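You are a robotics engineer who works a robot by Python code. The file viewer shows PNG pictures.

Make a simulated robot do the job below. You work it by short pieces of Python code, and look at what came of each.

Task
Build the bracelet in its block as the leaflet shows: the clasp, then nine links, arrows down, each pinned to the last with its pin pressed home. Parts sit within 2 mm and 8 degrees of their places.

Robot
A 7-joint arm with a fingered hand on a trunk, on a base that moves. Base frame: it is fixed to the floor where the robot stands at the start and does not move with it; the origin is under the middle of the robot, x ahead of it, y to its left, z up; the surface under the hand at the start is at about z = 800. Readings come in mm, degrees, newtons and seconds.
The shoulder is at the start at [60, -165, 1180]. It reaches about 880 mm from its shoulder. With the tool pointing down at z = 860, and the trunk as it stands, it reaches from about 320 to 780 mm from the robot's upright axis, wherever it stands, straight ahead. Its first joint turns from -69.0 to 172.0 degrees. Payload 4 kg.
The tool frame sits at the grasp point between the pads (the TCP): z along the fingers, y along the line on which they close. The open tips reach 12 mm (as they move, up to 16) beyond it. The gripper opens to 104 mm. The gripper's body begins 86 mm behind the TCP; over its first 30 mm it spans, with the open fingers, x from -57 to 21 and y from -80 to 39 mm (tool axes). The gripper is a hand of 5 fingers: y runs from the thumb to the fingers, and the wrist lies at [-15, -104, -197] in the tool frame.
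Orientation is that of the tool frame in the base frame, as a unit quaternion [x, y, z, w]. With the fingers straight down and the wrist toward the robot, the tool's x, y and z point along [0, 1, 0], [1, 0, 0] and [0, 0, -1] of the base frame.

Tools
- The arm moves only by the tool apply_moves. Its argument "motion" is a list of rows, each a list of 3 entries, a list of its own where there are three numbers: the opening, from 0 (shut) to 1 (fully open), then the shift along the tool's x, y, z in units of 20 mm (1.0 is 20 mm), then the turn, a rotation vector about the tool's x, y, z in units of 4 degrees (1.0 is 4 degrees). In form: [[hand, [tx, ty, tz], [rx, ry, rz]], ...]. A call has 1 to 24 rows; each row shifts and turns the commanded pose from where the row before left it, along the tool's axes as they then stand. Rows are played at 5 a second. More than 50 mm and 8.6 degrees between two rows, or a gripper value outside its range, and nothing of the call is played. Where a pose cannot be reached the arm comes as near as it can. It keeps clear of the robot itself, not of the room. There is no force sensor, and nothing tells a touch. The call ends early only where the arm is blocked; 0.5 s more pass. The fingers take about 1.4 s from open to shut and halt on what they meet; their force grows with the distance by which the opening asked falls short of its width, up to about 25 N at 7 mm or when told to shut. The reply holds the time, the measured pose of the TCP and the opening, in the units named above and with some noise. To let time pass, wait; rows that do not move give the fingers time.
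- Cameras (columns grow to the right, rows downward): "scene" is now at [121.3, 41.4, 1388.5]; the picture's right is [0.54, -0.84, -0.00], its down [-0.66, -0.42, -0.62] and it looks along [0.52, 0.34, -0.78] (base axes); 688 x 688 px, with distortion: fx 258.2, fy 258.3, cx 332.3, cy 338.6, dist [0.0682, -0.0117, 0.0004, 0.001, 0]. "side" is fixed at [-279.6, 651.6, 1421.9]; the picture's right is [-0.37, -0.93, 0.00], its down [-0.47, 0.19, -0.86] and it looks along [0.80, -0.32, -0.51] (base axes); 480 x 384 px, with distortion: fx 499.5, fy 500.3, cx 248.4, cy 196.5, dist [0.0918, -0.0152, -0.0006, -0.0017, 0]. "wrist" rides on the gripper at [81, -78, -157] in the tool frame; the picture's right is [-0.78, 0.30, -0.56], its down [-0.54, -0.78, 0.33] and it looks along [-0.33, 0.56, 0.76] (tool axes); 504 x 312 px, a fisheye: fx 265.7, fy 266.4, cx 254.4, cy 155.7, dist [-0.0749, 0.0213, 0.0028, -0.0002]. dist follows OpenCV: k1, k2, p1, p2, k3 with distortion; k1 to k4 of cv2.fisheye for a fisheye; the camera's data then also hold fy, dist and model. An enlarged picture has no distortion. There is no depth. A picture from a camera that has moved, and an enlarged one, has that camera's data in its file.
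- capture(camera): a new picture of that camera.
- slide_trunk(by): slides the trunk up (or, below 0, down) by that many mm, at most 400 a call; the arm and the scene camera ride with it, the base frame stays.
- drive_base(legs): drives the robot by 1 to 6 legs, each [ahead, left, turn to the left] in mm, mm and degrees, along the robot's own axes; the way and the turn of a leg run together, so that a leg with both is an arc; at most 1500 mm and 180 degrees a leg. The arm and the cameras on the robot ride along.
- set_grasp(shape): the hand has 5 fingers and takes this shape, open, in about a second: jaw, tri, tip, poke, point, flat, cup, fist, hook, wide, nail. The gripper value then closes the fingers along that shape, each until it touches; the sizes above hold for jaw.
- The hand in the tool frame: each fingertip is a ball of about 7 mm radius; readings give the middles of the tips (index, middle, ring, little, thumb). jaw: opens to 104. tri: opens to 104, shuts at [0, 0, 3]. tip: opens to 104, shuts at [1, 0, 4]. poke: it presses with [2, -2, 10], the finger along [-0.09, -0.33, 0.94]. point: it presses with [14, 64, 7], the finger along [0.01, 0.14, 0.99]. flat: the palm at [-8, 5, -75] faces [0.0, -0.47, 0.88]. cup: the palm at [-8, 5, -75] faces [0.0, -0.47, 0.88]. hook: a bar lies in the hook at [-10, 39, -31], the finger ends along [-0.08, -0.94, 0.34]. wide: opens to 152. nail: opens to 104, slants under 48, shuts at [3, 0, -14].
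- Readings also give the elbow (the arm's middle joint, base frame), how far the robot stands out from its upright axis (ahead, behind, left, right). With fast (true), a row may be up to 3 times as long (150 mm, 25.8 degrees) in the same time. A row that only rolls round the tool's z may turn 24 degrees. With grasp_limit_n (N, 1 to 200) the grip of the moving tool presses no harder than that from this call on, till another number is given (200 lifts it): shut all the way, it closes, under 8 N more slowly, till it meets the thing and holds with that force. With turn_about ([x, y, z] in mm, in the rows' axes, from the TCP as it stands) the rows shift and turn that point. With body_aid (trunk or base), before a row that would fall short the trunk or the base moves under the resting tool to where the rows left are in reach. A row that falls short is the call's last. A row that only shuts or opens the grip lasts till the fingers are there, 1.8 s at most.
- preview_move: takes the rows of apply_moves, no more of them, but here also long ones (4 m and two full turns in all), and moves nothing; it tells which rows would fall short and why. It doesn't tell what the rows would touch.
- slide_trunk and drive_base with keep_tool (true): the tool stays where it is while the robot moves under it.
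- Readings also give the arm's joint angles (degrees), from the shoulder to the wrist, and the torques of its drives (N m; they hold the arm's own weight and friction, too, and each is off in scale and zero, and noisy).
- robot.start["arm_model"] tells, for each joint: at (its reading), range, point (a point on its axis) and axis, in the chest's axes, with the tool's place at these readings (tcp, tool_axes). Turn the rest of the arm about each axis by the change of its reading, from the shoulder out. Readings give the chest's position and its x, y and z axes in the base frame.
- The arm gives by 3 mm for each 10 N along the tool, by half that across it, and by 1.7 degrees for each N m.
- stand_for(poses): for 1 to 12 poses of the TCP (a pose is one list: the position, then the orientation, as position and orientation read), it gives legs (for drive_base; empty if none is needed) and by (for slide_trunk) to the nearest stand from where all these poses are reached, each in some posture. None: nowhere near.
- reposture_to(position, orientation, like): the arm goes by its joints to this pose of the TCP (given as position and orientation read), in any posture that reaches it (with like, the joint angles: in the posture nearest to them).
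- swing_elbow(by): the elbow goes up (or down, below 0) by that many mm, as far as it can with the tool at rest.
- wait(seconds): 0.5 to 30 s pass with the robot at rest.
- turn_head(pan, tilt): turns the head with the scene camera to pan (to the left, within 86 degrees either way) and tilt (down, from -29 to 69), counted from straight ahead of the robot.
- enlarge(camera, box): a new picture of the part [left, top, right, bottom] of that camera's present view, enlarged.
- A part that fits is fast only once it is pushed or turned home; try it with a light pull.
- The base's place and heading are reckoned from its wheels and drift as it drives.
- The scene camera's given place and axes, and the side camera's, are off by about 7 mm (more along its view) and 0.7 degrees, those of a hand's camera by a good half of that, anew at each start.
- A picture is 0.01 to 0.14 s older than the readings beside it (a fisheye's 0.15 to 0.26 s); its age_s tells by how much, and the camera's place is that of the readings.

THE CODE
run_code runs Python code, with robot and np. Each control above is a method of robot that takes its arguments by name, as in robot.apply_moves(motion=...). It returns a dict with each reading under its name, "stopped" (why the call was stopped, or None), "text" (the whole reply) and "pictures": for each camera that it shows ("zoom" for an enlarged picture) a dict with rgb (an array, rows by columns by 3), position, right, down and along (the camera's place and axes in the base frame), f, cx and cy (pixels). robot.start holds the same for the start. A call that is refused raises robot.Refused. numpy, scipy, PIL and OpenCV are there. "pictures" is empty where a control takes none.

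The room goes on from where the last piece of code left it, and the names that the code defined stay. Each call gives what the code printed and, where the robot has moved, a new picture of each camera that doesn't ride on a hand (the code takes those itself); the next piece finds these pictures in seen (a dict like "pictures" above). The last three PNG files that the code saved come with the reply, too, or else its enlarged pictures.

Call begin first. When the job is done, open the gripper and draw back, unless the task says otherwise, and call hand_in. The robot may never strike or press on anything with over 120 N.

Request:
begin()

```text
The code runs in /workdir/runs/start0.
t: 0.0
position: [384.9, 48.0, 1078.3]
orientation: [0.707, 0.707, 0.0, -0.001]
grip_width: 103.7
shape: jaw
fingertips: [[5.5, 57.7, 2.9], [-10.8, 59.7, 3.8], [-27.5, 59.7, 0.0], [-43.0, 57.5, -18.7], [0.0, -58.6, 2.2]]
joint angles: [98.8, 20.6, -77.0, 131.1, 70.9, -108.5, 104.3]
joint torques: [12.58, 1.02, 6.11, -1.59, -0.77, -0.27, -0.01]
elbow: [380.1, -264.9, 1235.7]
trunk travel left (down, up): [-675.0, 235.0]
robot x, y, heading: [-1.2, -2.0, -0.2]
stands out: [461.0, 240.0, 240.0, 338.0]
chest position: [2.8, -1.8, 1180.3]
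chest axes: [[1.0, 0.0, -0.0024], [0.0, 1.0, 0.0014], [0.0024, -0.0014, 1.0]]
head pan, tilt: [32.5, 51.6]
at 0 s; pictures: scene, side
```

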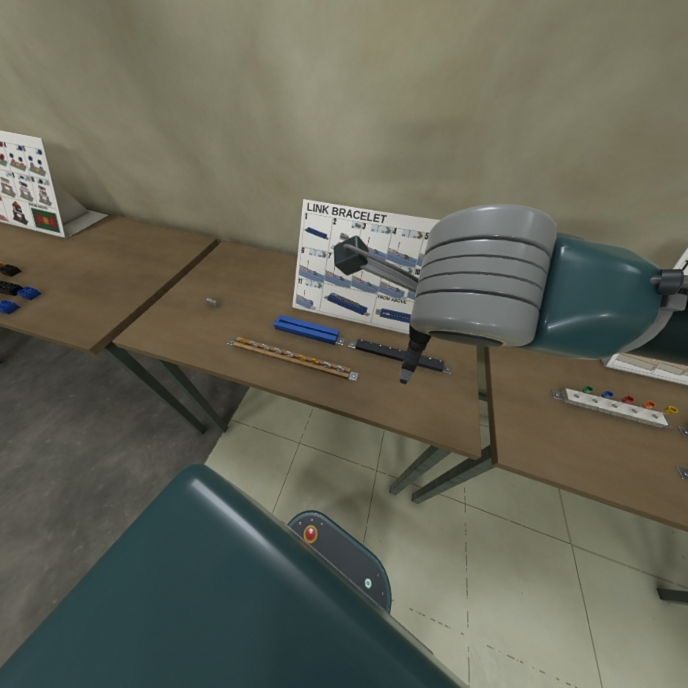

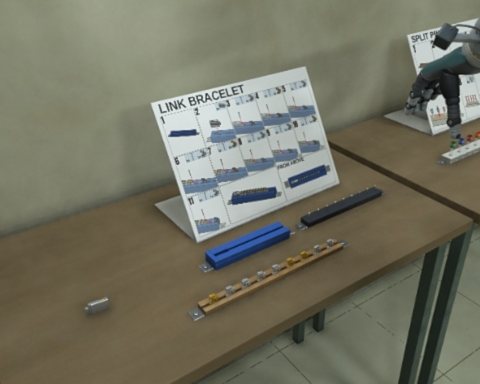

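```python
from PIL import Image
import cv2, json
print({k:(v if k not in('pictures','text') else None) for k,v in robot.start.items()})
def save(p,name,s=1):
    im=Image.fromarray(p['rgb'])
    if s!=1: im=im.resize((int(im.width*s),int(im.height*s)),Image.LANCZOS)
    im.save(name)
r=robot.enlarge(camera='side',box=[140,55,350,245]); print(r['text']); p=r['pictures']['zoom']; print({k:v for k,v in p.items() if k!='rgb'},p['rgb'].shape); save(p,'a.png')
r=robot.enlarge(camera='side',box=[180,170,400,340]); save(r['pictures']['zoom'],'b.png')
r=robot.capture(camera='wrist'); save(r['pictures']['wrist'],'c.png',2)
```

```text
{'stopped': None, 'text': None, 't': 0.0, 'position': [384.9, 48.0, 1078.3], 'orientation': [0.707, 0.707, 0.0, -0.001], 'grip_width': 103.7, 'shape': 'jaw', 'fingertips': [[5.5, 57.7, 2.9], [-10.8, 59.7, 3.8], [-27.5, 59.7, 0.0], [-43.0, 57.5, -18.7], [0.0, -58.6, 2.2]], 'joint angles': [98.8, 20.6, -77.0, 131.1, 70.9, -108.5, 104.3], 'joint torques': [12.58, 1.02, 6.11, -1.59, -0.77, -0.27, -0.01], 'elbow': [380.1, -264.9, 1235.7], 'trunk travel left (down, up)': [-675.0, 235.0], 'robot x, y, heading': [-1.2, -2.0, -0.2], 'stands out': [461.0, 240.0, 240.0, 338.0], 'chest position': [2.8, -1.8, 1180.3], 'chest axes': [[1.0, 0.0, -0.0024], [0.0, 1.0, 0.0014], [0.0024, -0.0014, 1.0]], 'head pan, tilt': [32.5, 51.6], 'pictures': None, 'arm_model': {'at': [98.81, 20.6, -77.04, 131.1, 70.86, -108.51, 104.3], 'range': [[-66.0, 170.0], [-23.0, 147.0], [-147.0, 147.0], [2.0, 144.0], [-164.0, 164.0], [-115.0, 115.0], [-172.0, 172.0]], 'point': [[57.2, -93.4, 0.2], [57.2, -163.4, 0.3], [151.5, -199.2, 15.2], [377.6, -264.6, 55.4], [356.8, -163.9, 72.5], [274.3, 36.1, 96.5], [307.6, 36.0, 52.7]], 'axis': [[0.0, -1.0, 0.0014], [0.1556, -0.0014, -0.9878], [0.9247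, -0.3516, 0.1461], [-0.2296, -0.2087, 0.9507], [-0.379, 0.9188, 0.1102], [0.7717, 0.2481, 0.5857], [0.6047, -0.0006, -0.7965]], 'slides': [False, False, False, False, False, False, False], 'tcp': [379.5, 50.9, -100.4], 'tool_axes': [[-0.0004, 1.0, -0.0011], [1.0, 0.0005, 0.0036], [0.0036, -0.0011, -1.0]]}}
2.04 times; it has an f, cx and cy of its own
{'position': array([-279.6,  651.6, 1421.9]), 'right': array([-0.368 , -0.9298,  0.    ]), 'down': array([-0.4721,  0.1868, -0.8615]), 'along': array([ 0.8011, -0.317 , -0.5077]), 'f': 1017.1, 'cx': 246.5, 'cy': 285.3, 'age_s': 0.072} (384, 480, 3)
at 0 s; pictures: a.png, b.png, c.png
```

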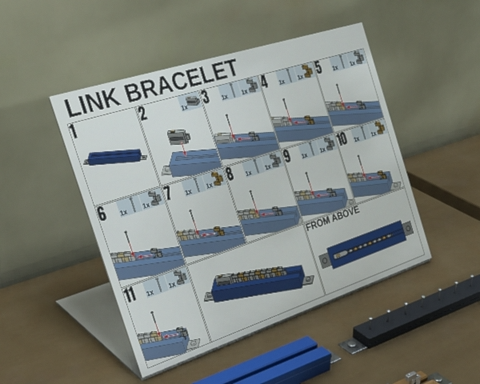

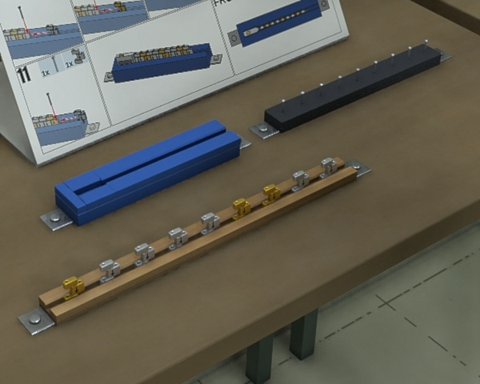

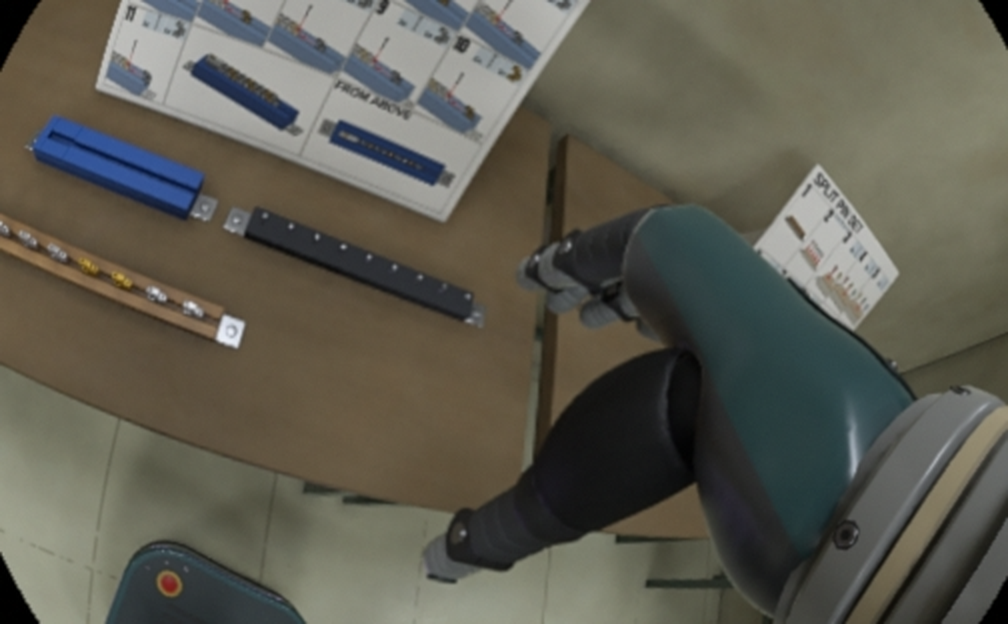

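```python
def zoom(cam,box,name=None,s=1):
    r=robot.enlarge(camera=cam,box=[int(b) for b in box]); p=r['pictures']['zoom']
    if name: save(p,name,s)
    return p
p=zoom('side',[160,90,240,154],'a.png',2)
p=zoom('side',[230,70,310,134],'b.png',2)
p=zoom('side',[225,155,335,215],'c.png',2)
```

```text
at 0 s; pictures: a.png, b.png, c.png
```

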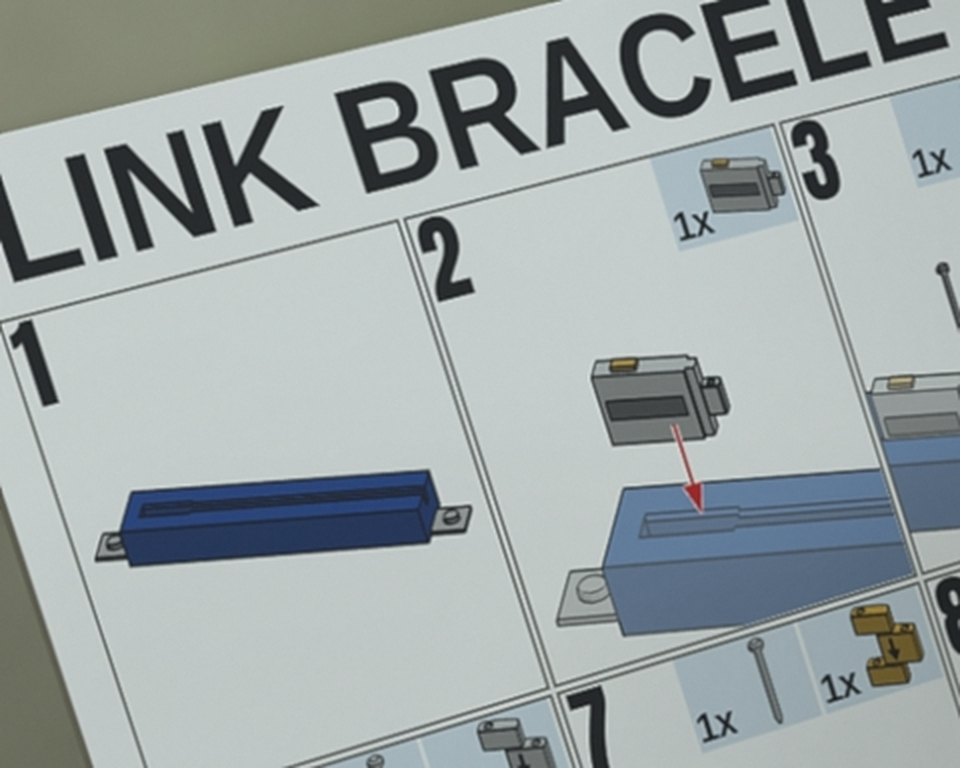

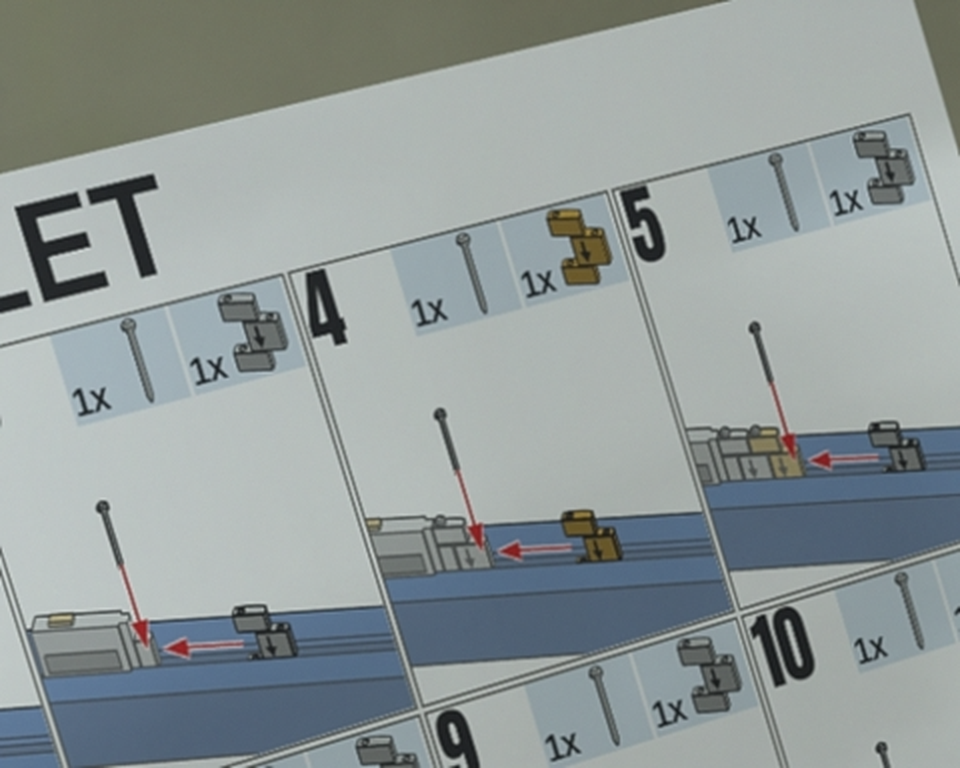

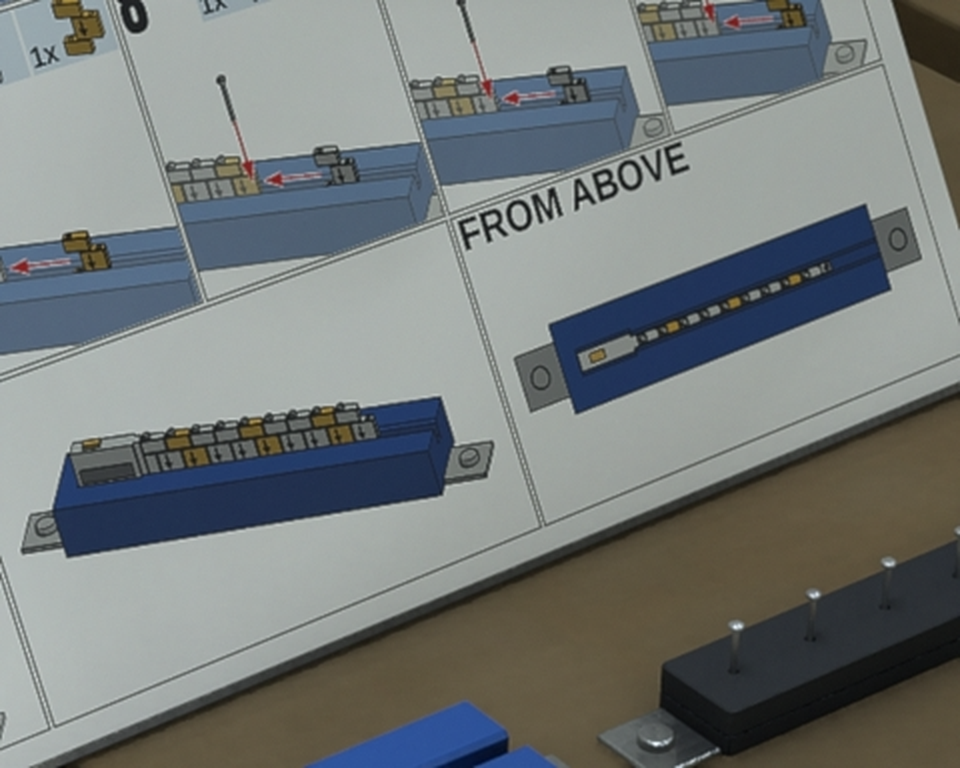

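```python
p=zoom('side',[170,135,250,199],'a.png',2)
p=zoom('side',[250,115,330,179],'b.png',2)
p=zoom('side',[185,175,285,245],'c.png',2)
```

```text
at 0 s; pictures: a.png, b.png, c.png
```

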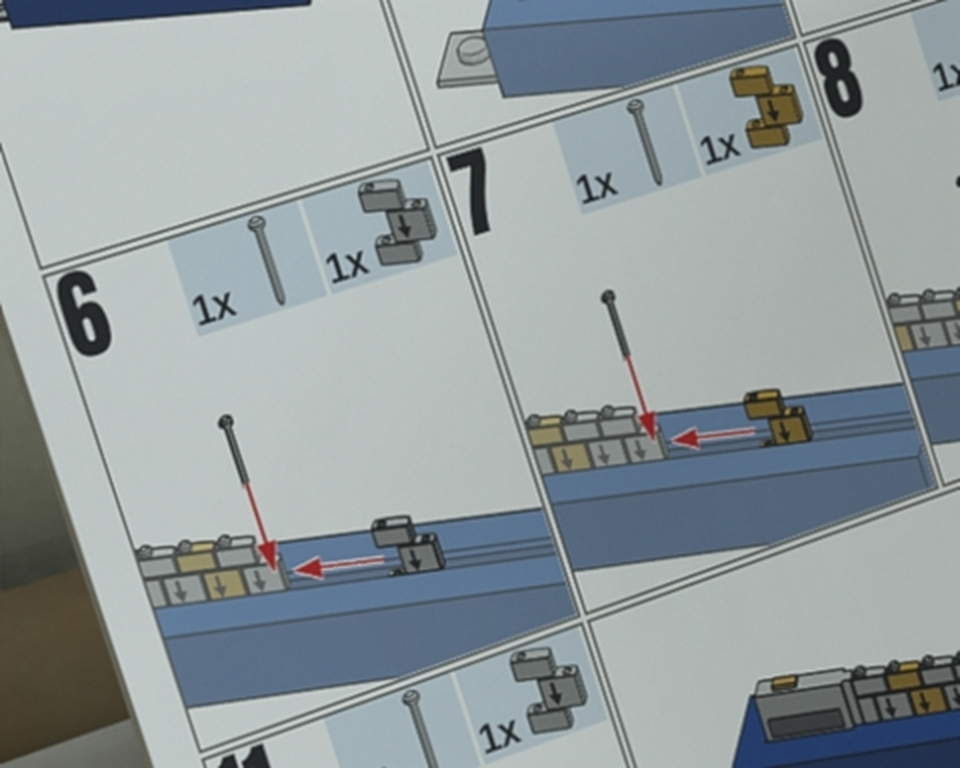

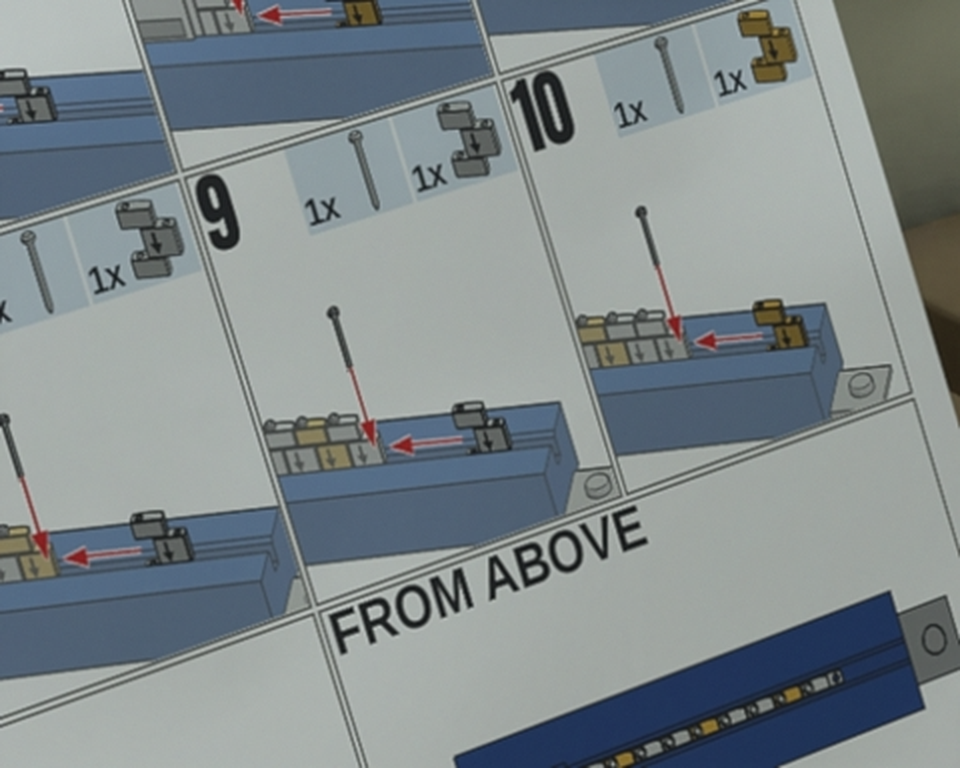

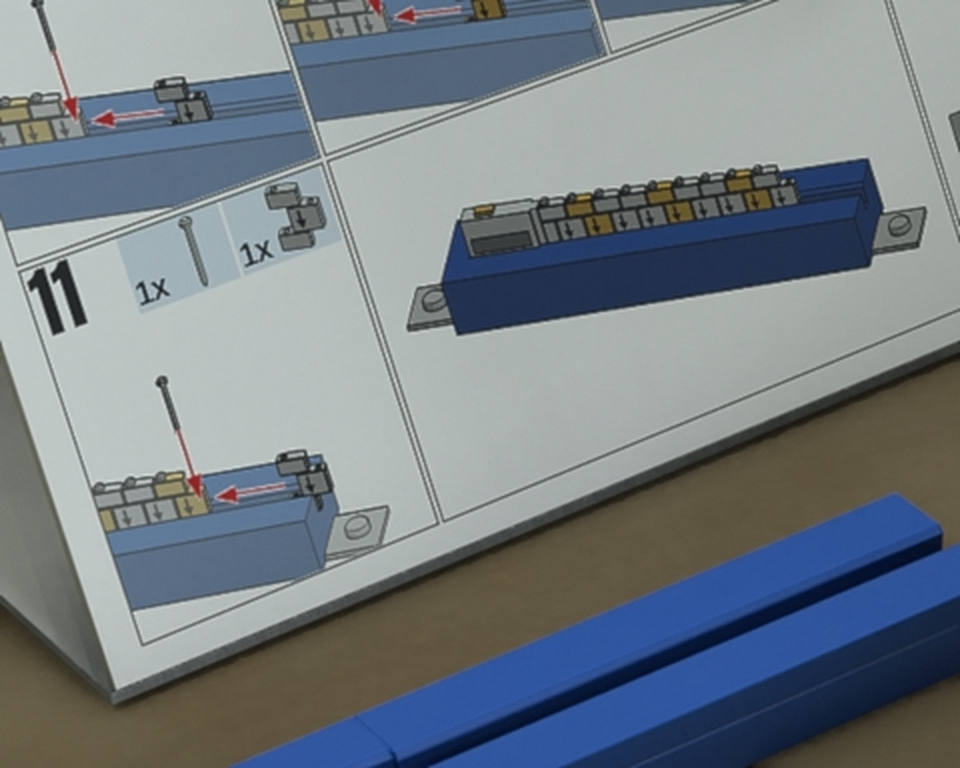

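```python
p=zoom('side',[190,260,270,324],'a.png',2)
p=zoom('side',[270,220,350,284],'b.png',2)
p=zoom('side',[60,275,140,339],'c.png',2)
```

```text
at 0 s; pictures: a.png, b.png, c.png
```

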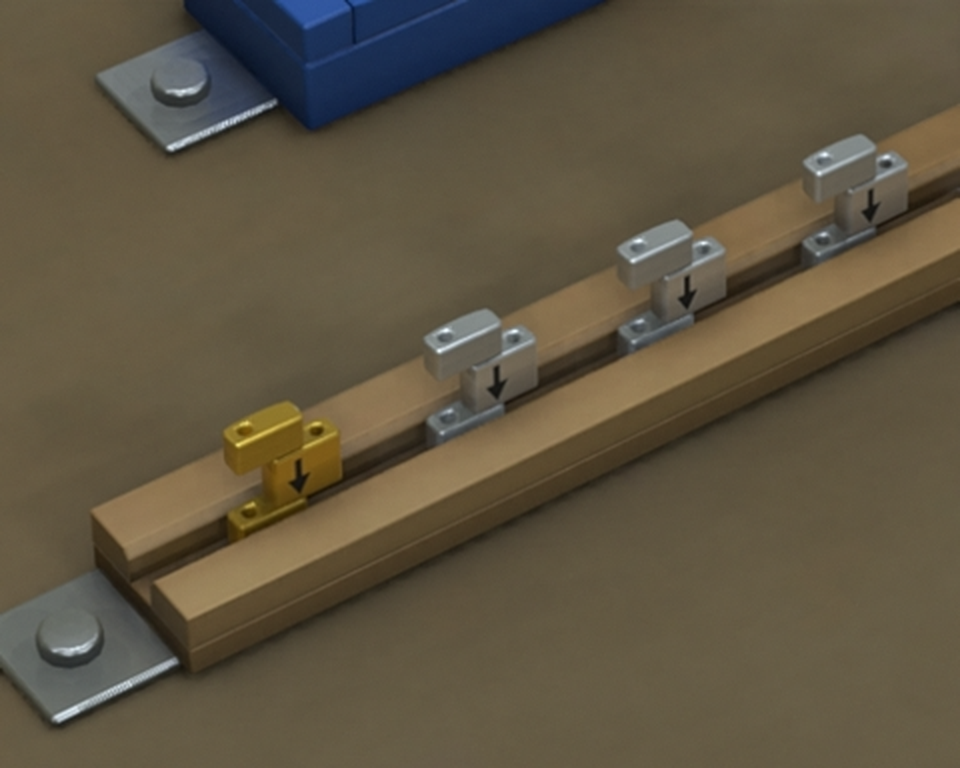

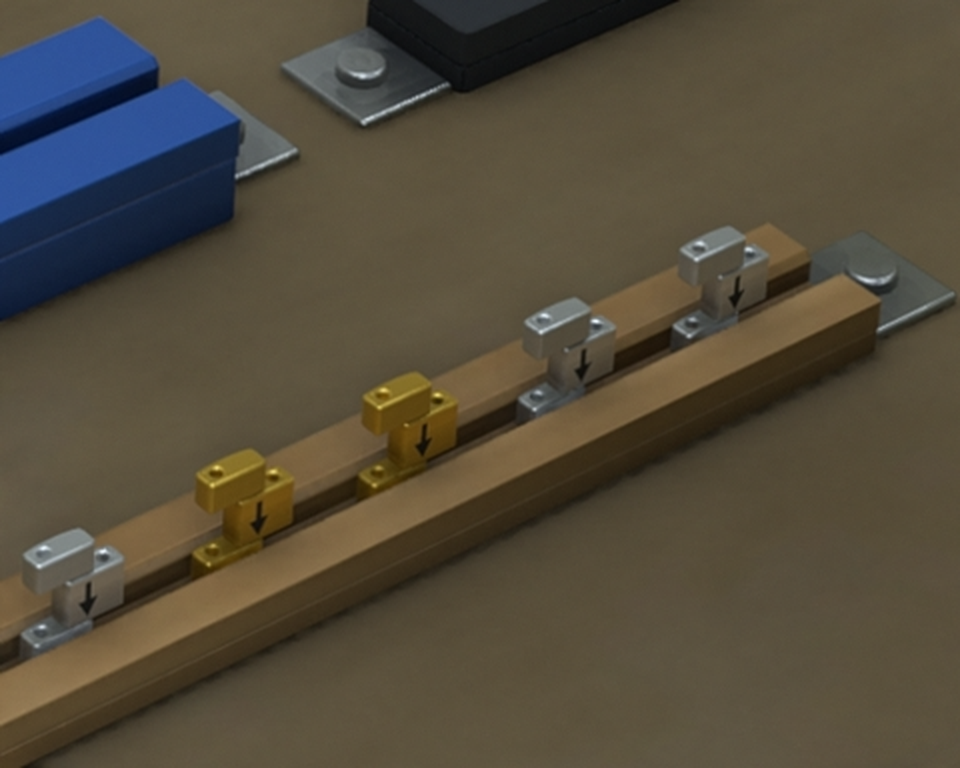

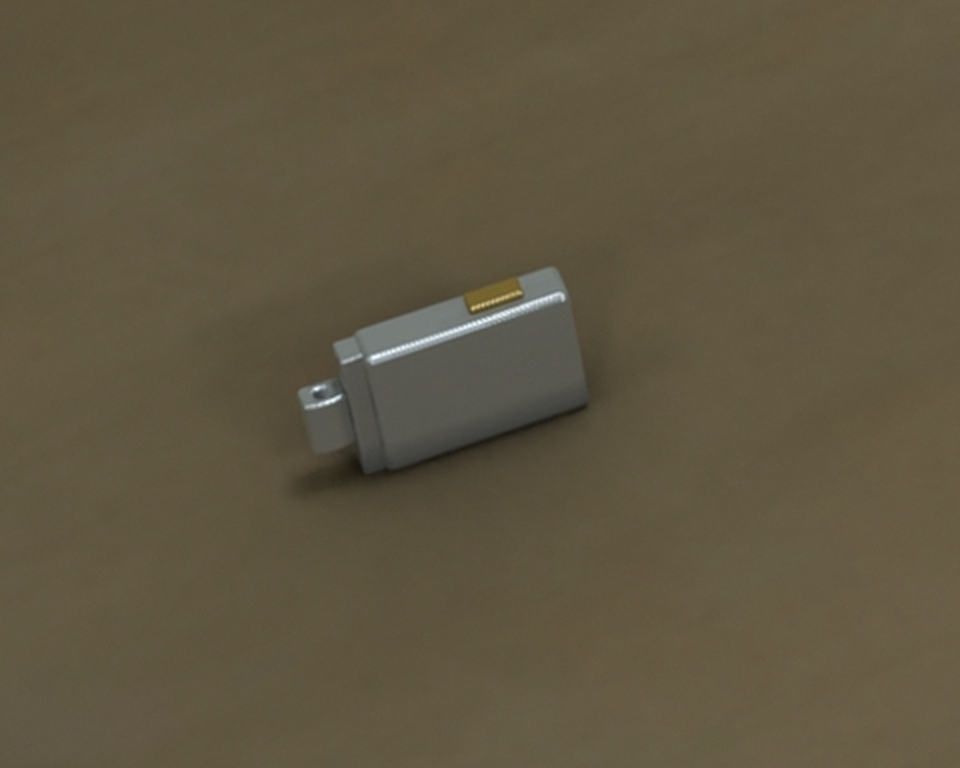

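```python
def ray(p,u,v):
    d=np.array(p['along'])+np.array(p['right'])*(u-p['cx'])/p['f']+np.array(p['down'])*(v-p['cy'])/p['f']
    return np.array(p['position'],float),d/np.linalg.norm(d)
def onz(p,u,v,z):
    o,d=ray(p,u,v); return o+d*(z-o[2])/d[2]
def proj(p,X):
    X=np.array(X,float)-p['position']; a=X@p['along']
    return np.stack([p['cx']+p['f']*(X@p['right'])/a,p['cy']+p['f']*(X@p['down'])/a],-1)
def tri(rs):
    A=np.zeros((3,3));b=np.zeros(3)
    for o,d in rs:
        M=np.eye(3)-np.outer(d,d);A+=M;b+=M@o
    X=np.linalg.solve(A,b)
    return X,[float(np.linalg.norm(np.cross(X-o,d))) for o,d in rs]
s1=zoom('scene',[215,275,375,435],'a.png',1.5)
s2=zoom('side',[180,170,400,340],'b.png',2)
s3=zoom('scene',[160,250,275,365],'c.png',1.5)
for p in (s1,s2,s3): print({k:v for k,v in p.items() if k!='rgb'},p['rgb'].shape)
```

```text
{'position': array([ 121.3,   41.4, 1388.5]), 'right': array([ 0.5374, -0.8433, -0.0025]), 'down': array([-0.6623, -0.4203, -0.6203]), 'along': array([ 0.522 ,  0.335 , -0.7844]), 'f': 1119.8, 'cx': 502.8, 'cy': 274.5, 'age_s': 0.029} (688, 688, 3)
{'position': array([-279.6,  651.6, 1421.9]), 'right': array([-0.368 , -0.9298,  0.    ]), 'down': array([-0.4721,  0.1868, -0.8615]), 'along': array([ 0.8011, -0.317 , -0.5077]), 'f': 1095.9, 'cx': 149.6, 'cy': 64.9, 'age_s': 0.072} (384, 480, 3)
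{'position': array([ 121.3,   41.4, 1388.5]), 'right': array([ 0.5374, -0.8433, -0.0025]), 'down': array([-0.6623, -0.4203, -0.6203]), 'along': array([ 0.522 ,  0.335 , -0.7844]), 'f': 1558.8, 'cx': 1022.4, 'cy': 529.2, 'age_s': 0.029} (688, 688, 3)
at 0 s; pictures: a.png, b.png, c.png
```

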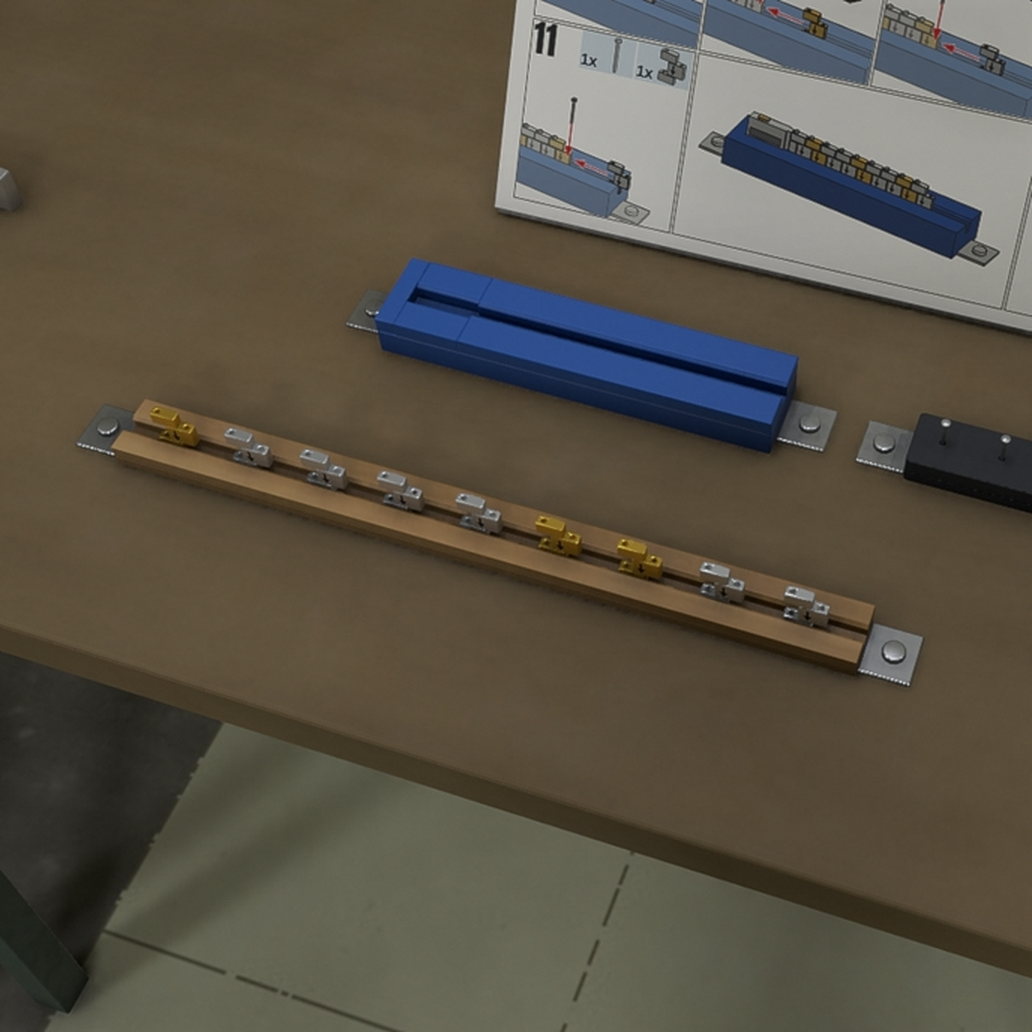

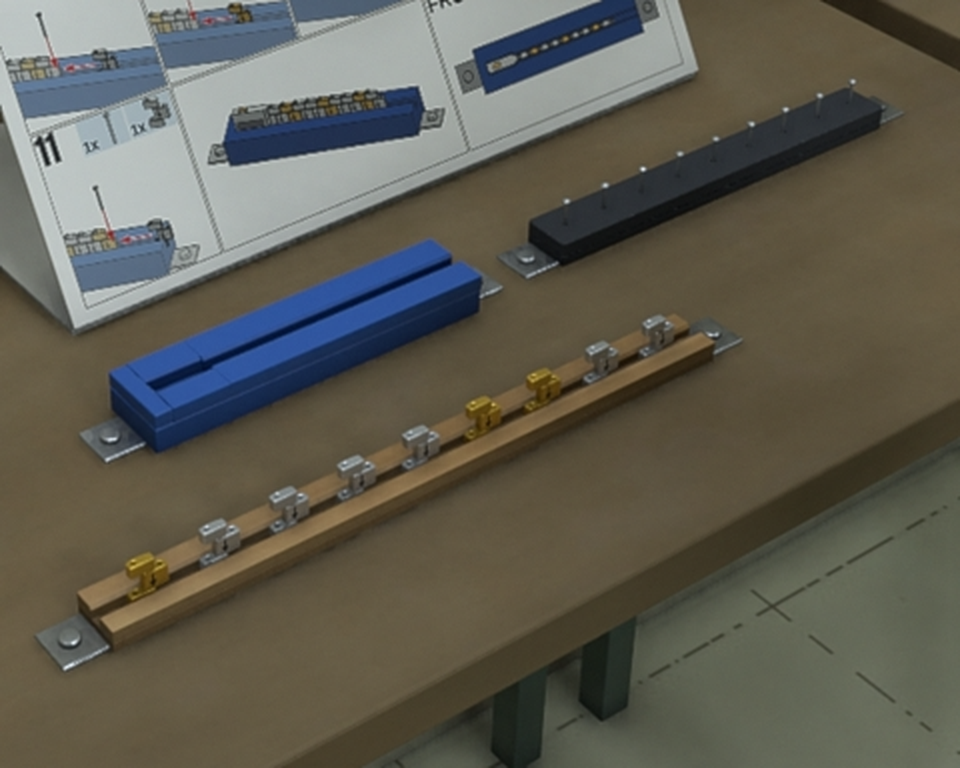

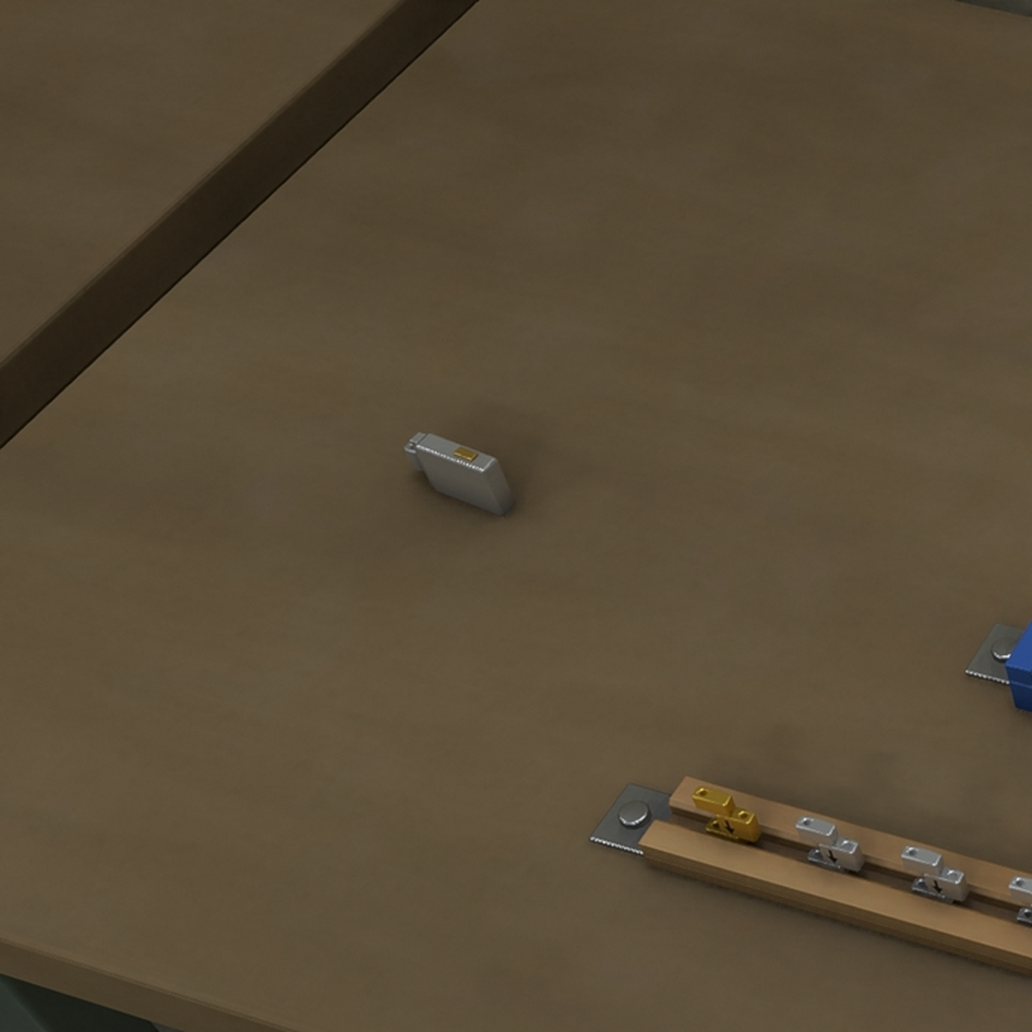

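```python
np.set_printoptions(precision=2,suppress=True,linewidth=150)
pairs={'rackL bolt':((108,426),(69,636)),'rackR bolt':((894,650),(712,331)),'pinL bolt':((884,442),(526,256)),
'blk top FL':((376,319),(156,425)),'blk top BL':((412,259),(110,373)),'blk top BR':((798,356),(431,239)),'blk top FR':((773,423),(481,277)),
'pin1':((945,424),(567,202)),'pin2':((1006,439),(605,186)),'leaf L':((496,210),(76,331))}
for k,(a,b) in pairs.items():
    X,e=tri([ray(s1,a[0]/1.5,a[1]/1.5),ray(s2,b[0]/2,b[1]/2)]); print(k,X,np.round(e,1))
print('pin9',onz(s2,852/2,83/2,830), 'leafR',onz(s2,695/2,76/2,800))
print('clasp',onz(s3,455/1.5,452/1.5,822),onz(s3,420/1.5,441/1.5,822),onz(s3,490/1.5,464/1.5,822))
print('table edge',onz(s1,0,625/1.5,800),onz(s1,1032/1.5,940/1.5,800))
```

```text
rackL bolt [338.33 504.39 828.3 ] [3.1 3.1]
rackR bolt [421.4  171.22 828.28] [3.4 3.4]
pinL bolt [505.77 224.   829.88] [2.5 2.5]
blk top FL [435.68 437.24 841.64] [4.7 4.7]
blk top BL [470.9  445.56 845.41] [3.1 3.1]
blk top BR [514.08 271.54 846.53] [2.8 2.8]
blk top FR [479.15 262.04 844.56] [3. 3.]
pin1 [511.29 200.35 852.25] [2.6 2.6]
pin2 [517.67 176.08 852.17] [2.6 2.6]
leaf L [527.06 444.82 829.71] [2.6 2.6]
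pin9 [589.39 -20.37 830.  ] leafR [674.22  25.95 800.  ]
clasp [424.7  683.87 822.  ] [421.95 698.62 822.  ] [427.07 668.86 822.  ]
table edge [255.53 492.17 800.  ] [363.09  79.45 800.  ]
at 0 s; pictures: none, as the robot has not moved
```

```python
import time
from scipy.spatial.transform import Rotation as Rot
TH=np.radians(14.0)
def Rz(a): return Rot.from_euler('z',a,degrees=True).as_matrix()
RT=Rz(14.0)   # table axes in base
R0=np.array([[0,1,0],[1,0,0],[0,0,-1.]]).T
def T2B(p): return RT@np.array(p,float)
def B2T(p): return RT.T@np.array(p,float)
def ori(yaw=0,pitch=0,roll=0):
    # yaw about up; pitch about tool y; roll about tool x
    return RT@Rz(yaw)@R0@Rot.from_euler('y',pitch,degrees=True).as_matrix()@Rot.from_euler('x',roll,degrees=True).as_matrix()
def pose(p,R): return list(map(float,p))+list(map(float,Rot.from_matrix(R).as_quat()))
for name,ps in {'work':[pose(T2B([450,400,840]),ori()),pose(T2B([450,80,840]),ori()),pose(T2B([546,300,860]),ori()),pose(T2B([546,-135,850]),ori()),pose(T2B([546,-135,850]),ori(90)),pose(T2B([546,280,860]),ori(90))],
  'clasp0':[pose(T2B([578,560,840]),ori())],'clasp180':[pose(T2B([578,560,840]),ori(180))],'clasp-90':[pose(T2B([500,200,840]),ori(-90))],'c180':[pose(T2B([450,-50,840]),ori(180))]}.items():
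    r=robot.stand_for(poses=ps); print(name,r['text'])
```

```text
work legs: [[75.0, 225.0, 0.0]]
by: 0.0
clasp0 legs: [[0.0, 375.0, 0.0]]
by: 0.0
clasp180 legs: [[225.0, 450.0, 0.0]]
by: 0.0
clasp-90 legs: [[75.0, 150.0, 0.0]]
by: 0.0
c180 legs: [[75.0, 0.0, 0.0]]
by: 0.0
at 0 s; pictures: scene, side
```

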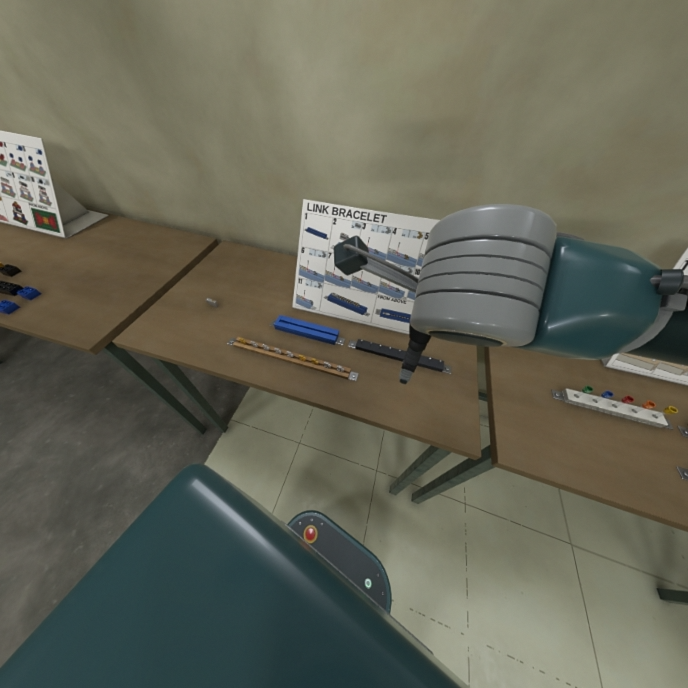

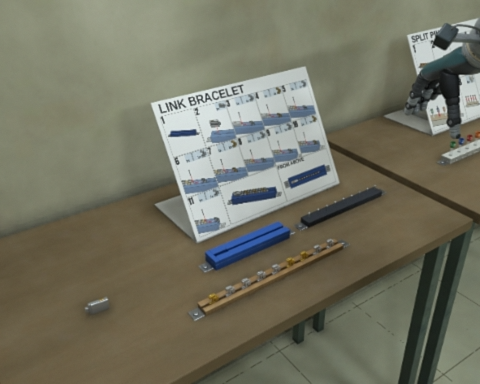

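```python
r=robot.drive_base(legs=[[0,0,14.2],[10,290,0]]); print(r['text'])
r=robot.set_grasp(shape='tip'); print(r['text'])
r=robot.turn_head(pan=0,tilt=50); print(r['text'])
```

```text
t: 3.4
position: [299.9, 428.2, 1077.7]
orientation: [0.614, 0.789, -0.001, -0.001]
grip_width: 103.7
shape: jaw
fingertips: [[5.5, 57.7, 2.9], [-10.8, 59.7, 3.8], [-27.5, 59.7, 0.0], [-43.0, 57.5, -18.7], [0.0, -58.6, 2.2]]
joint angles: [98.8, 20.6, -77.0, 131.1, 70.9, -108.5, 104.3]
joint torques: [12.6, 1.58, 6.13, -1.38, -0.73, -0.28, -0.02]
elbow: [371.7, 124.5, 1235.1]
trunk travel left (down, up): [-675.0, 235.0]
robot x, y, heading: [-63.7, 290.2, 14.3]
stands out: [461.0, 240.0, 240.0, 337.0]
chest position: [-58.6, 286.7, 1180.0]
chest axes: [[0.9694, 0.2457, -0.0024], [-0.2457, 0.9694, 0.0011], [0.0026, -0.0005, 1.0]]
head pan, tilt: [32.5, 51.6]
t: 4.3
position: [299.9, 428.1, 1077.8]
orientation: [0.614, 0.789, -0.001, -0.001]
grip_width: 97.9
shape: tip
fingertips: [[0.0, 58.8, 2.2], [-9.4, -3.4, -42.2], [-24.9, -6.8, -52.0], [-36.8, -9.6, -55.4], [0.0, -58.6, 2.2]]
joint angles: [98.8, 20.6, -77.0, 131.1, 70.9, -108.5, 104.3]
joint torques: [12.74, 0.52, 6.13, -1.84, -0.76, -0.25, -0.06]
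elbow: [368.6, 122.3, 1233.7]
trunk travel left (down, up): [-675.0, 235.0]
robot x, y, heading: [-63.8, 290.6, 14.3]
stands out: [455.0, 240.0, 240.0, 338.0]
chest position: [-58.7, 286.8, 1180.0]
chest axes: [[0.9693, 0.2457, -0.0023], [-0.2457, 0.9693, 0.0014], [0.0026, -0.0008, 1.0]]
head pan, tilt: [32.5, 51.6]
t: 5.7
position: [300.0, 428.1, 1077.8]
orientation: [0.614, 0.789, 0.0, -0.002]
grip_width: 97.9
shape: tip
fingertips: [[0.0, 58.8, 2.2], [-9.5, -3.7, -46.6], [-25.2, -6.6, -55.2], [-36.0, -7.9, -61.0], [-0.3, -60.4, 1.8]]
joint angles: [98.8, 20.6, -77.0, 131.1, 70.9, -108.5, 104.3]
joint torques: [12.46, 0.72, 6.2, -1.66, -0.71, -0.24, -0.02]
elbow: [370.6, 124.7, 1235.9]
trunk travel left (down, up): [-675.0, 235.0]
robot x, y, heading: [-63.8, 290.5, 14.3]
stands out: [455.0, 240.0, 240.0, 338.0]
chest position: [-58.6, 286.7, 1180.0]
chest axes: [[0.9694, 0.2457, -0.0024], [-0.2456, 0.9694, 0.0014], [0.0027, -0.0008, 1.0]]
head pan, tilt: [0.0, 50.0]
at 6 s; pictures: scene, side
```

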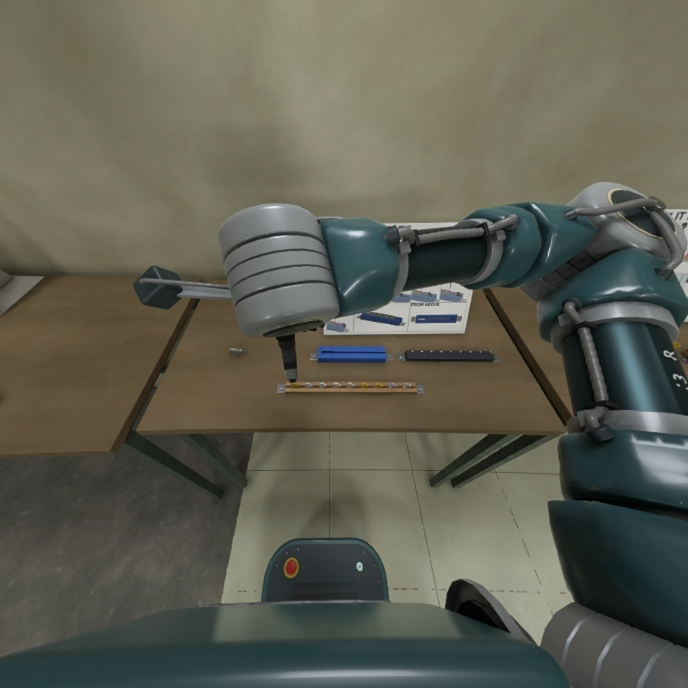

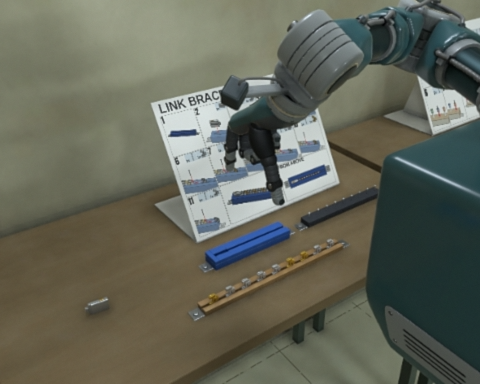

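```python
LOG=[]
def rd(r):
    global cur
    cur=r; return r
def Rm(r): return Rot.from_quat(r['orientation']).as_matrix()
def show(r):
    R=Rm(r); e=Rot.from_matrix((RT@R0).T@R).as_rotvec(degrees=True)
    print('T',B2T(r['position']),'rot(tool)',e,'w',r['grip_width'],'tips',r['fingertips'][0],r['fingertips'][4],'stop',r['stopped'])
for i in range(4):
    r=robot.wait(seconds=0.5); show(r); print(r['position'],r['orientation'],r['joint angles'],r['chest position'],r['robot x, y, heading'])
r=robot.apply_moves(motion=[[0.0,[0,0,0],[0,0,0]]]); show(r); print(r['text']); print(r['pictures'].keys())
r=robot.capture(camera='wrist'); print(r['text']); p=r['pictures']['wrist']; print({k:v for k,v in p.items() if k!='rgb'}); save(p,'a.png',2)
p=zoom('wrist',[200,120,330,200],'b.png',2);print({k:v for k,v in p.items() if k!='rgb'})
p=zoom('side',[210,140,330,236],'c.png',2)
```

```text
T [ 394.66  342.81 1077.8 ] rot(tool) [ 0.14  0.18 -0.22] w 97.9 tips [0.0, 58.8, 2.2] [-0.3, -60.4, 1.8] stop None
[300.0, 428.1, 1077.8] [0.614, 0.789, 0.0, -0.002] [98.8, 20.6, -77.0, 131.1, 70.9, -108.5, 104.3] [-58.7, 286.7, 1180.0] [-63.8, 290.6, 14.3]
T [ 394.56  342.83 1077.8 ] rot(tool) [ 0.14  0.18 -0.22] w 97.9 tips [0.0, 58.8, 2.2] [-0.3, -60.4, 1.8] stop None
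[299.9, 428.1, 1077.8] [0.614, 0.789, 0.0, -0.002] [98.8, 20.6, -77.0, 131.1, 70.9, -108.5, 104.3] [-58.6, 286.7, 1180.0] [-63.8, 290.6, 14.3]
T [ 394.56  342.83 1077.8 ] rot(tool) [ 0.14  0.18 -0.22] w 97.9 tips [0.0, 58.8, 2.2] [-0.3, -60.4, 1.8] stop None
[299.9, 428.1, 1077.8] [0.614, 0.789, 0.0, -0.002] [98.8, 20.6, -77.0, 131.1, 70.9, -108.5, 104.3] [-58.6, 286.7, 1180.0] [-63.8, 290.6, 14.3]
T [ 394.66  342.81 1077.8 ] rot(tool) [ 0.14  0.18 -0.22] w 97.9 tips [0.0, 58.8, 2.2] [-0.3, -60.4, 1.8] stop None
[300.0, 428.1, 1077.8] [0.614, 0.789, 0.0, -0.002] [98.8, 20.6, -77.0, 131.1, 70.9, -108.5, 104.3] [-58.6, 286.7, 1180.0] [-63.8, 290.6, 14.3]
T [ 393.13  345.35 1077.6 ] rot(tool) [ 0.14  0.18 -0.22] w 0.0 tips [2.3, 1.2, 3.1] [-4.3, -5.8, 2.1] stop None
t: 14.3
position: [297.9, 430.2, 1077.6]
orientation: [0.614, 0.789, 0.0, -0.002]
grip_width: 0.0
shape: tip
fingertips: [[2.3, 1.2, 3.1], [-9.1, -4.2, -52.5], [-25.2, -7.7, -60.2], [-36.2, -8.2, -66.9], [-4.3, -5.8, 2.1]]
joint angles: [98.8, 20.4, -77.0, 131.1, 70.9, -108.6, 104.6]
joint torques: [12.55, 0.89, 6.15, -1.54, -0.71, -0.27, -0.04]
elbow: [370.0, 124.1, 1232.8]
joints allow a turn about the tool's z of: [120.0, -260.0]
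trunk travel left (down, up): [-675.0, 235.0]
robot x, y, heading: [-63.8, 290.6, 14.3]
stands out: [455.0, 240.0, 240.0, 337.0]
chest position: [-58.7, 286.8, 1180.0]
chest axes: [[0.9694, 0.2457, -0.0024], [-0.2457, 0.9694, 0.0013], [0.0026, -0.0007, 1.0]]
head pan, tilt: [0.0, 50.0]
dict_keys([])
taken
{'position': array([ 201.9,  488.3, 1235.8]), 'right': array([ 0.48, -0.68,  0.55]), 'down': array([-0.62, -0.71, -0.33]), 'along': array([ 0.62, -0.19, -0.76]), 'f': 265.7, 'cx': 254.4, 'cy': 155.7, 'fy': 266.4, 'dist': array([-0.07,  0.02,  0.  , -0.  ]), 'model': 'fisheye', 'age_s': 0.216}
{'position': array([ 201.9,  488.3, 1235.8]), 'right': array([ 0.48, -0.68,  0.55]), 'down': array([-0.62, -0.71, -0.33]), 'along': array([ 0.62, -0.19, -0.76]), 'f': 990.6, 'cx': 208.7, 'cy': 234.7, 'age_s': 0.216}
at 14 s; pictures: scene, side, a.png, b.png, c.png
```

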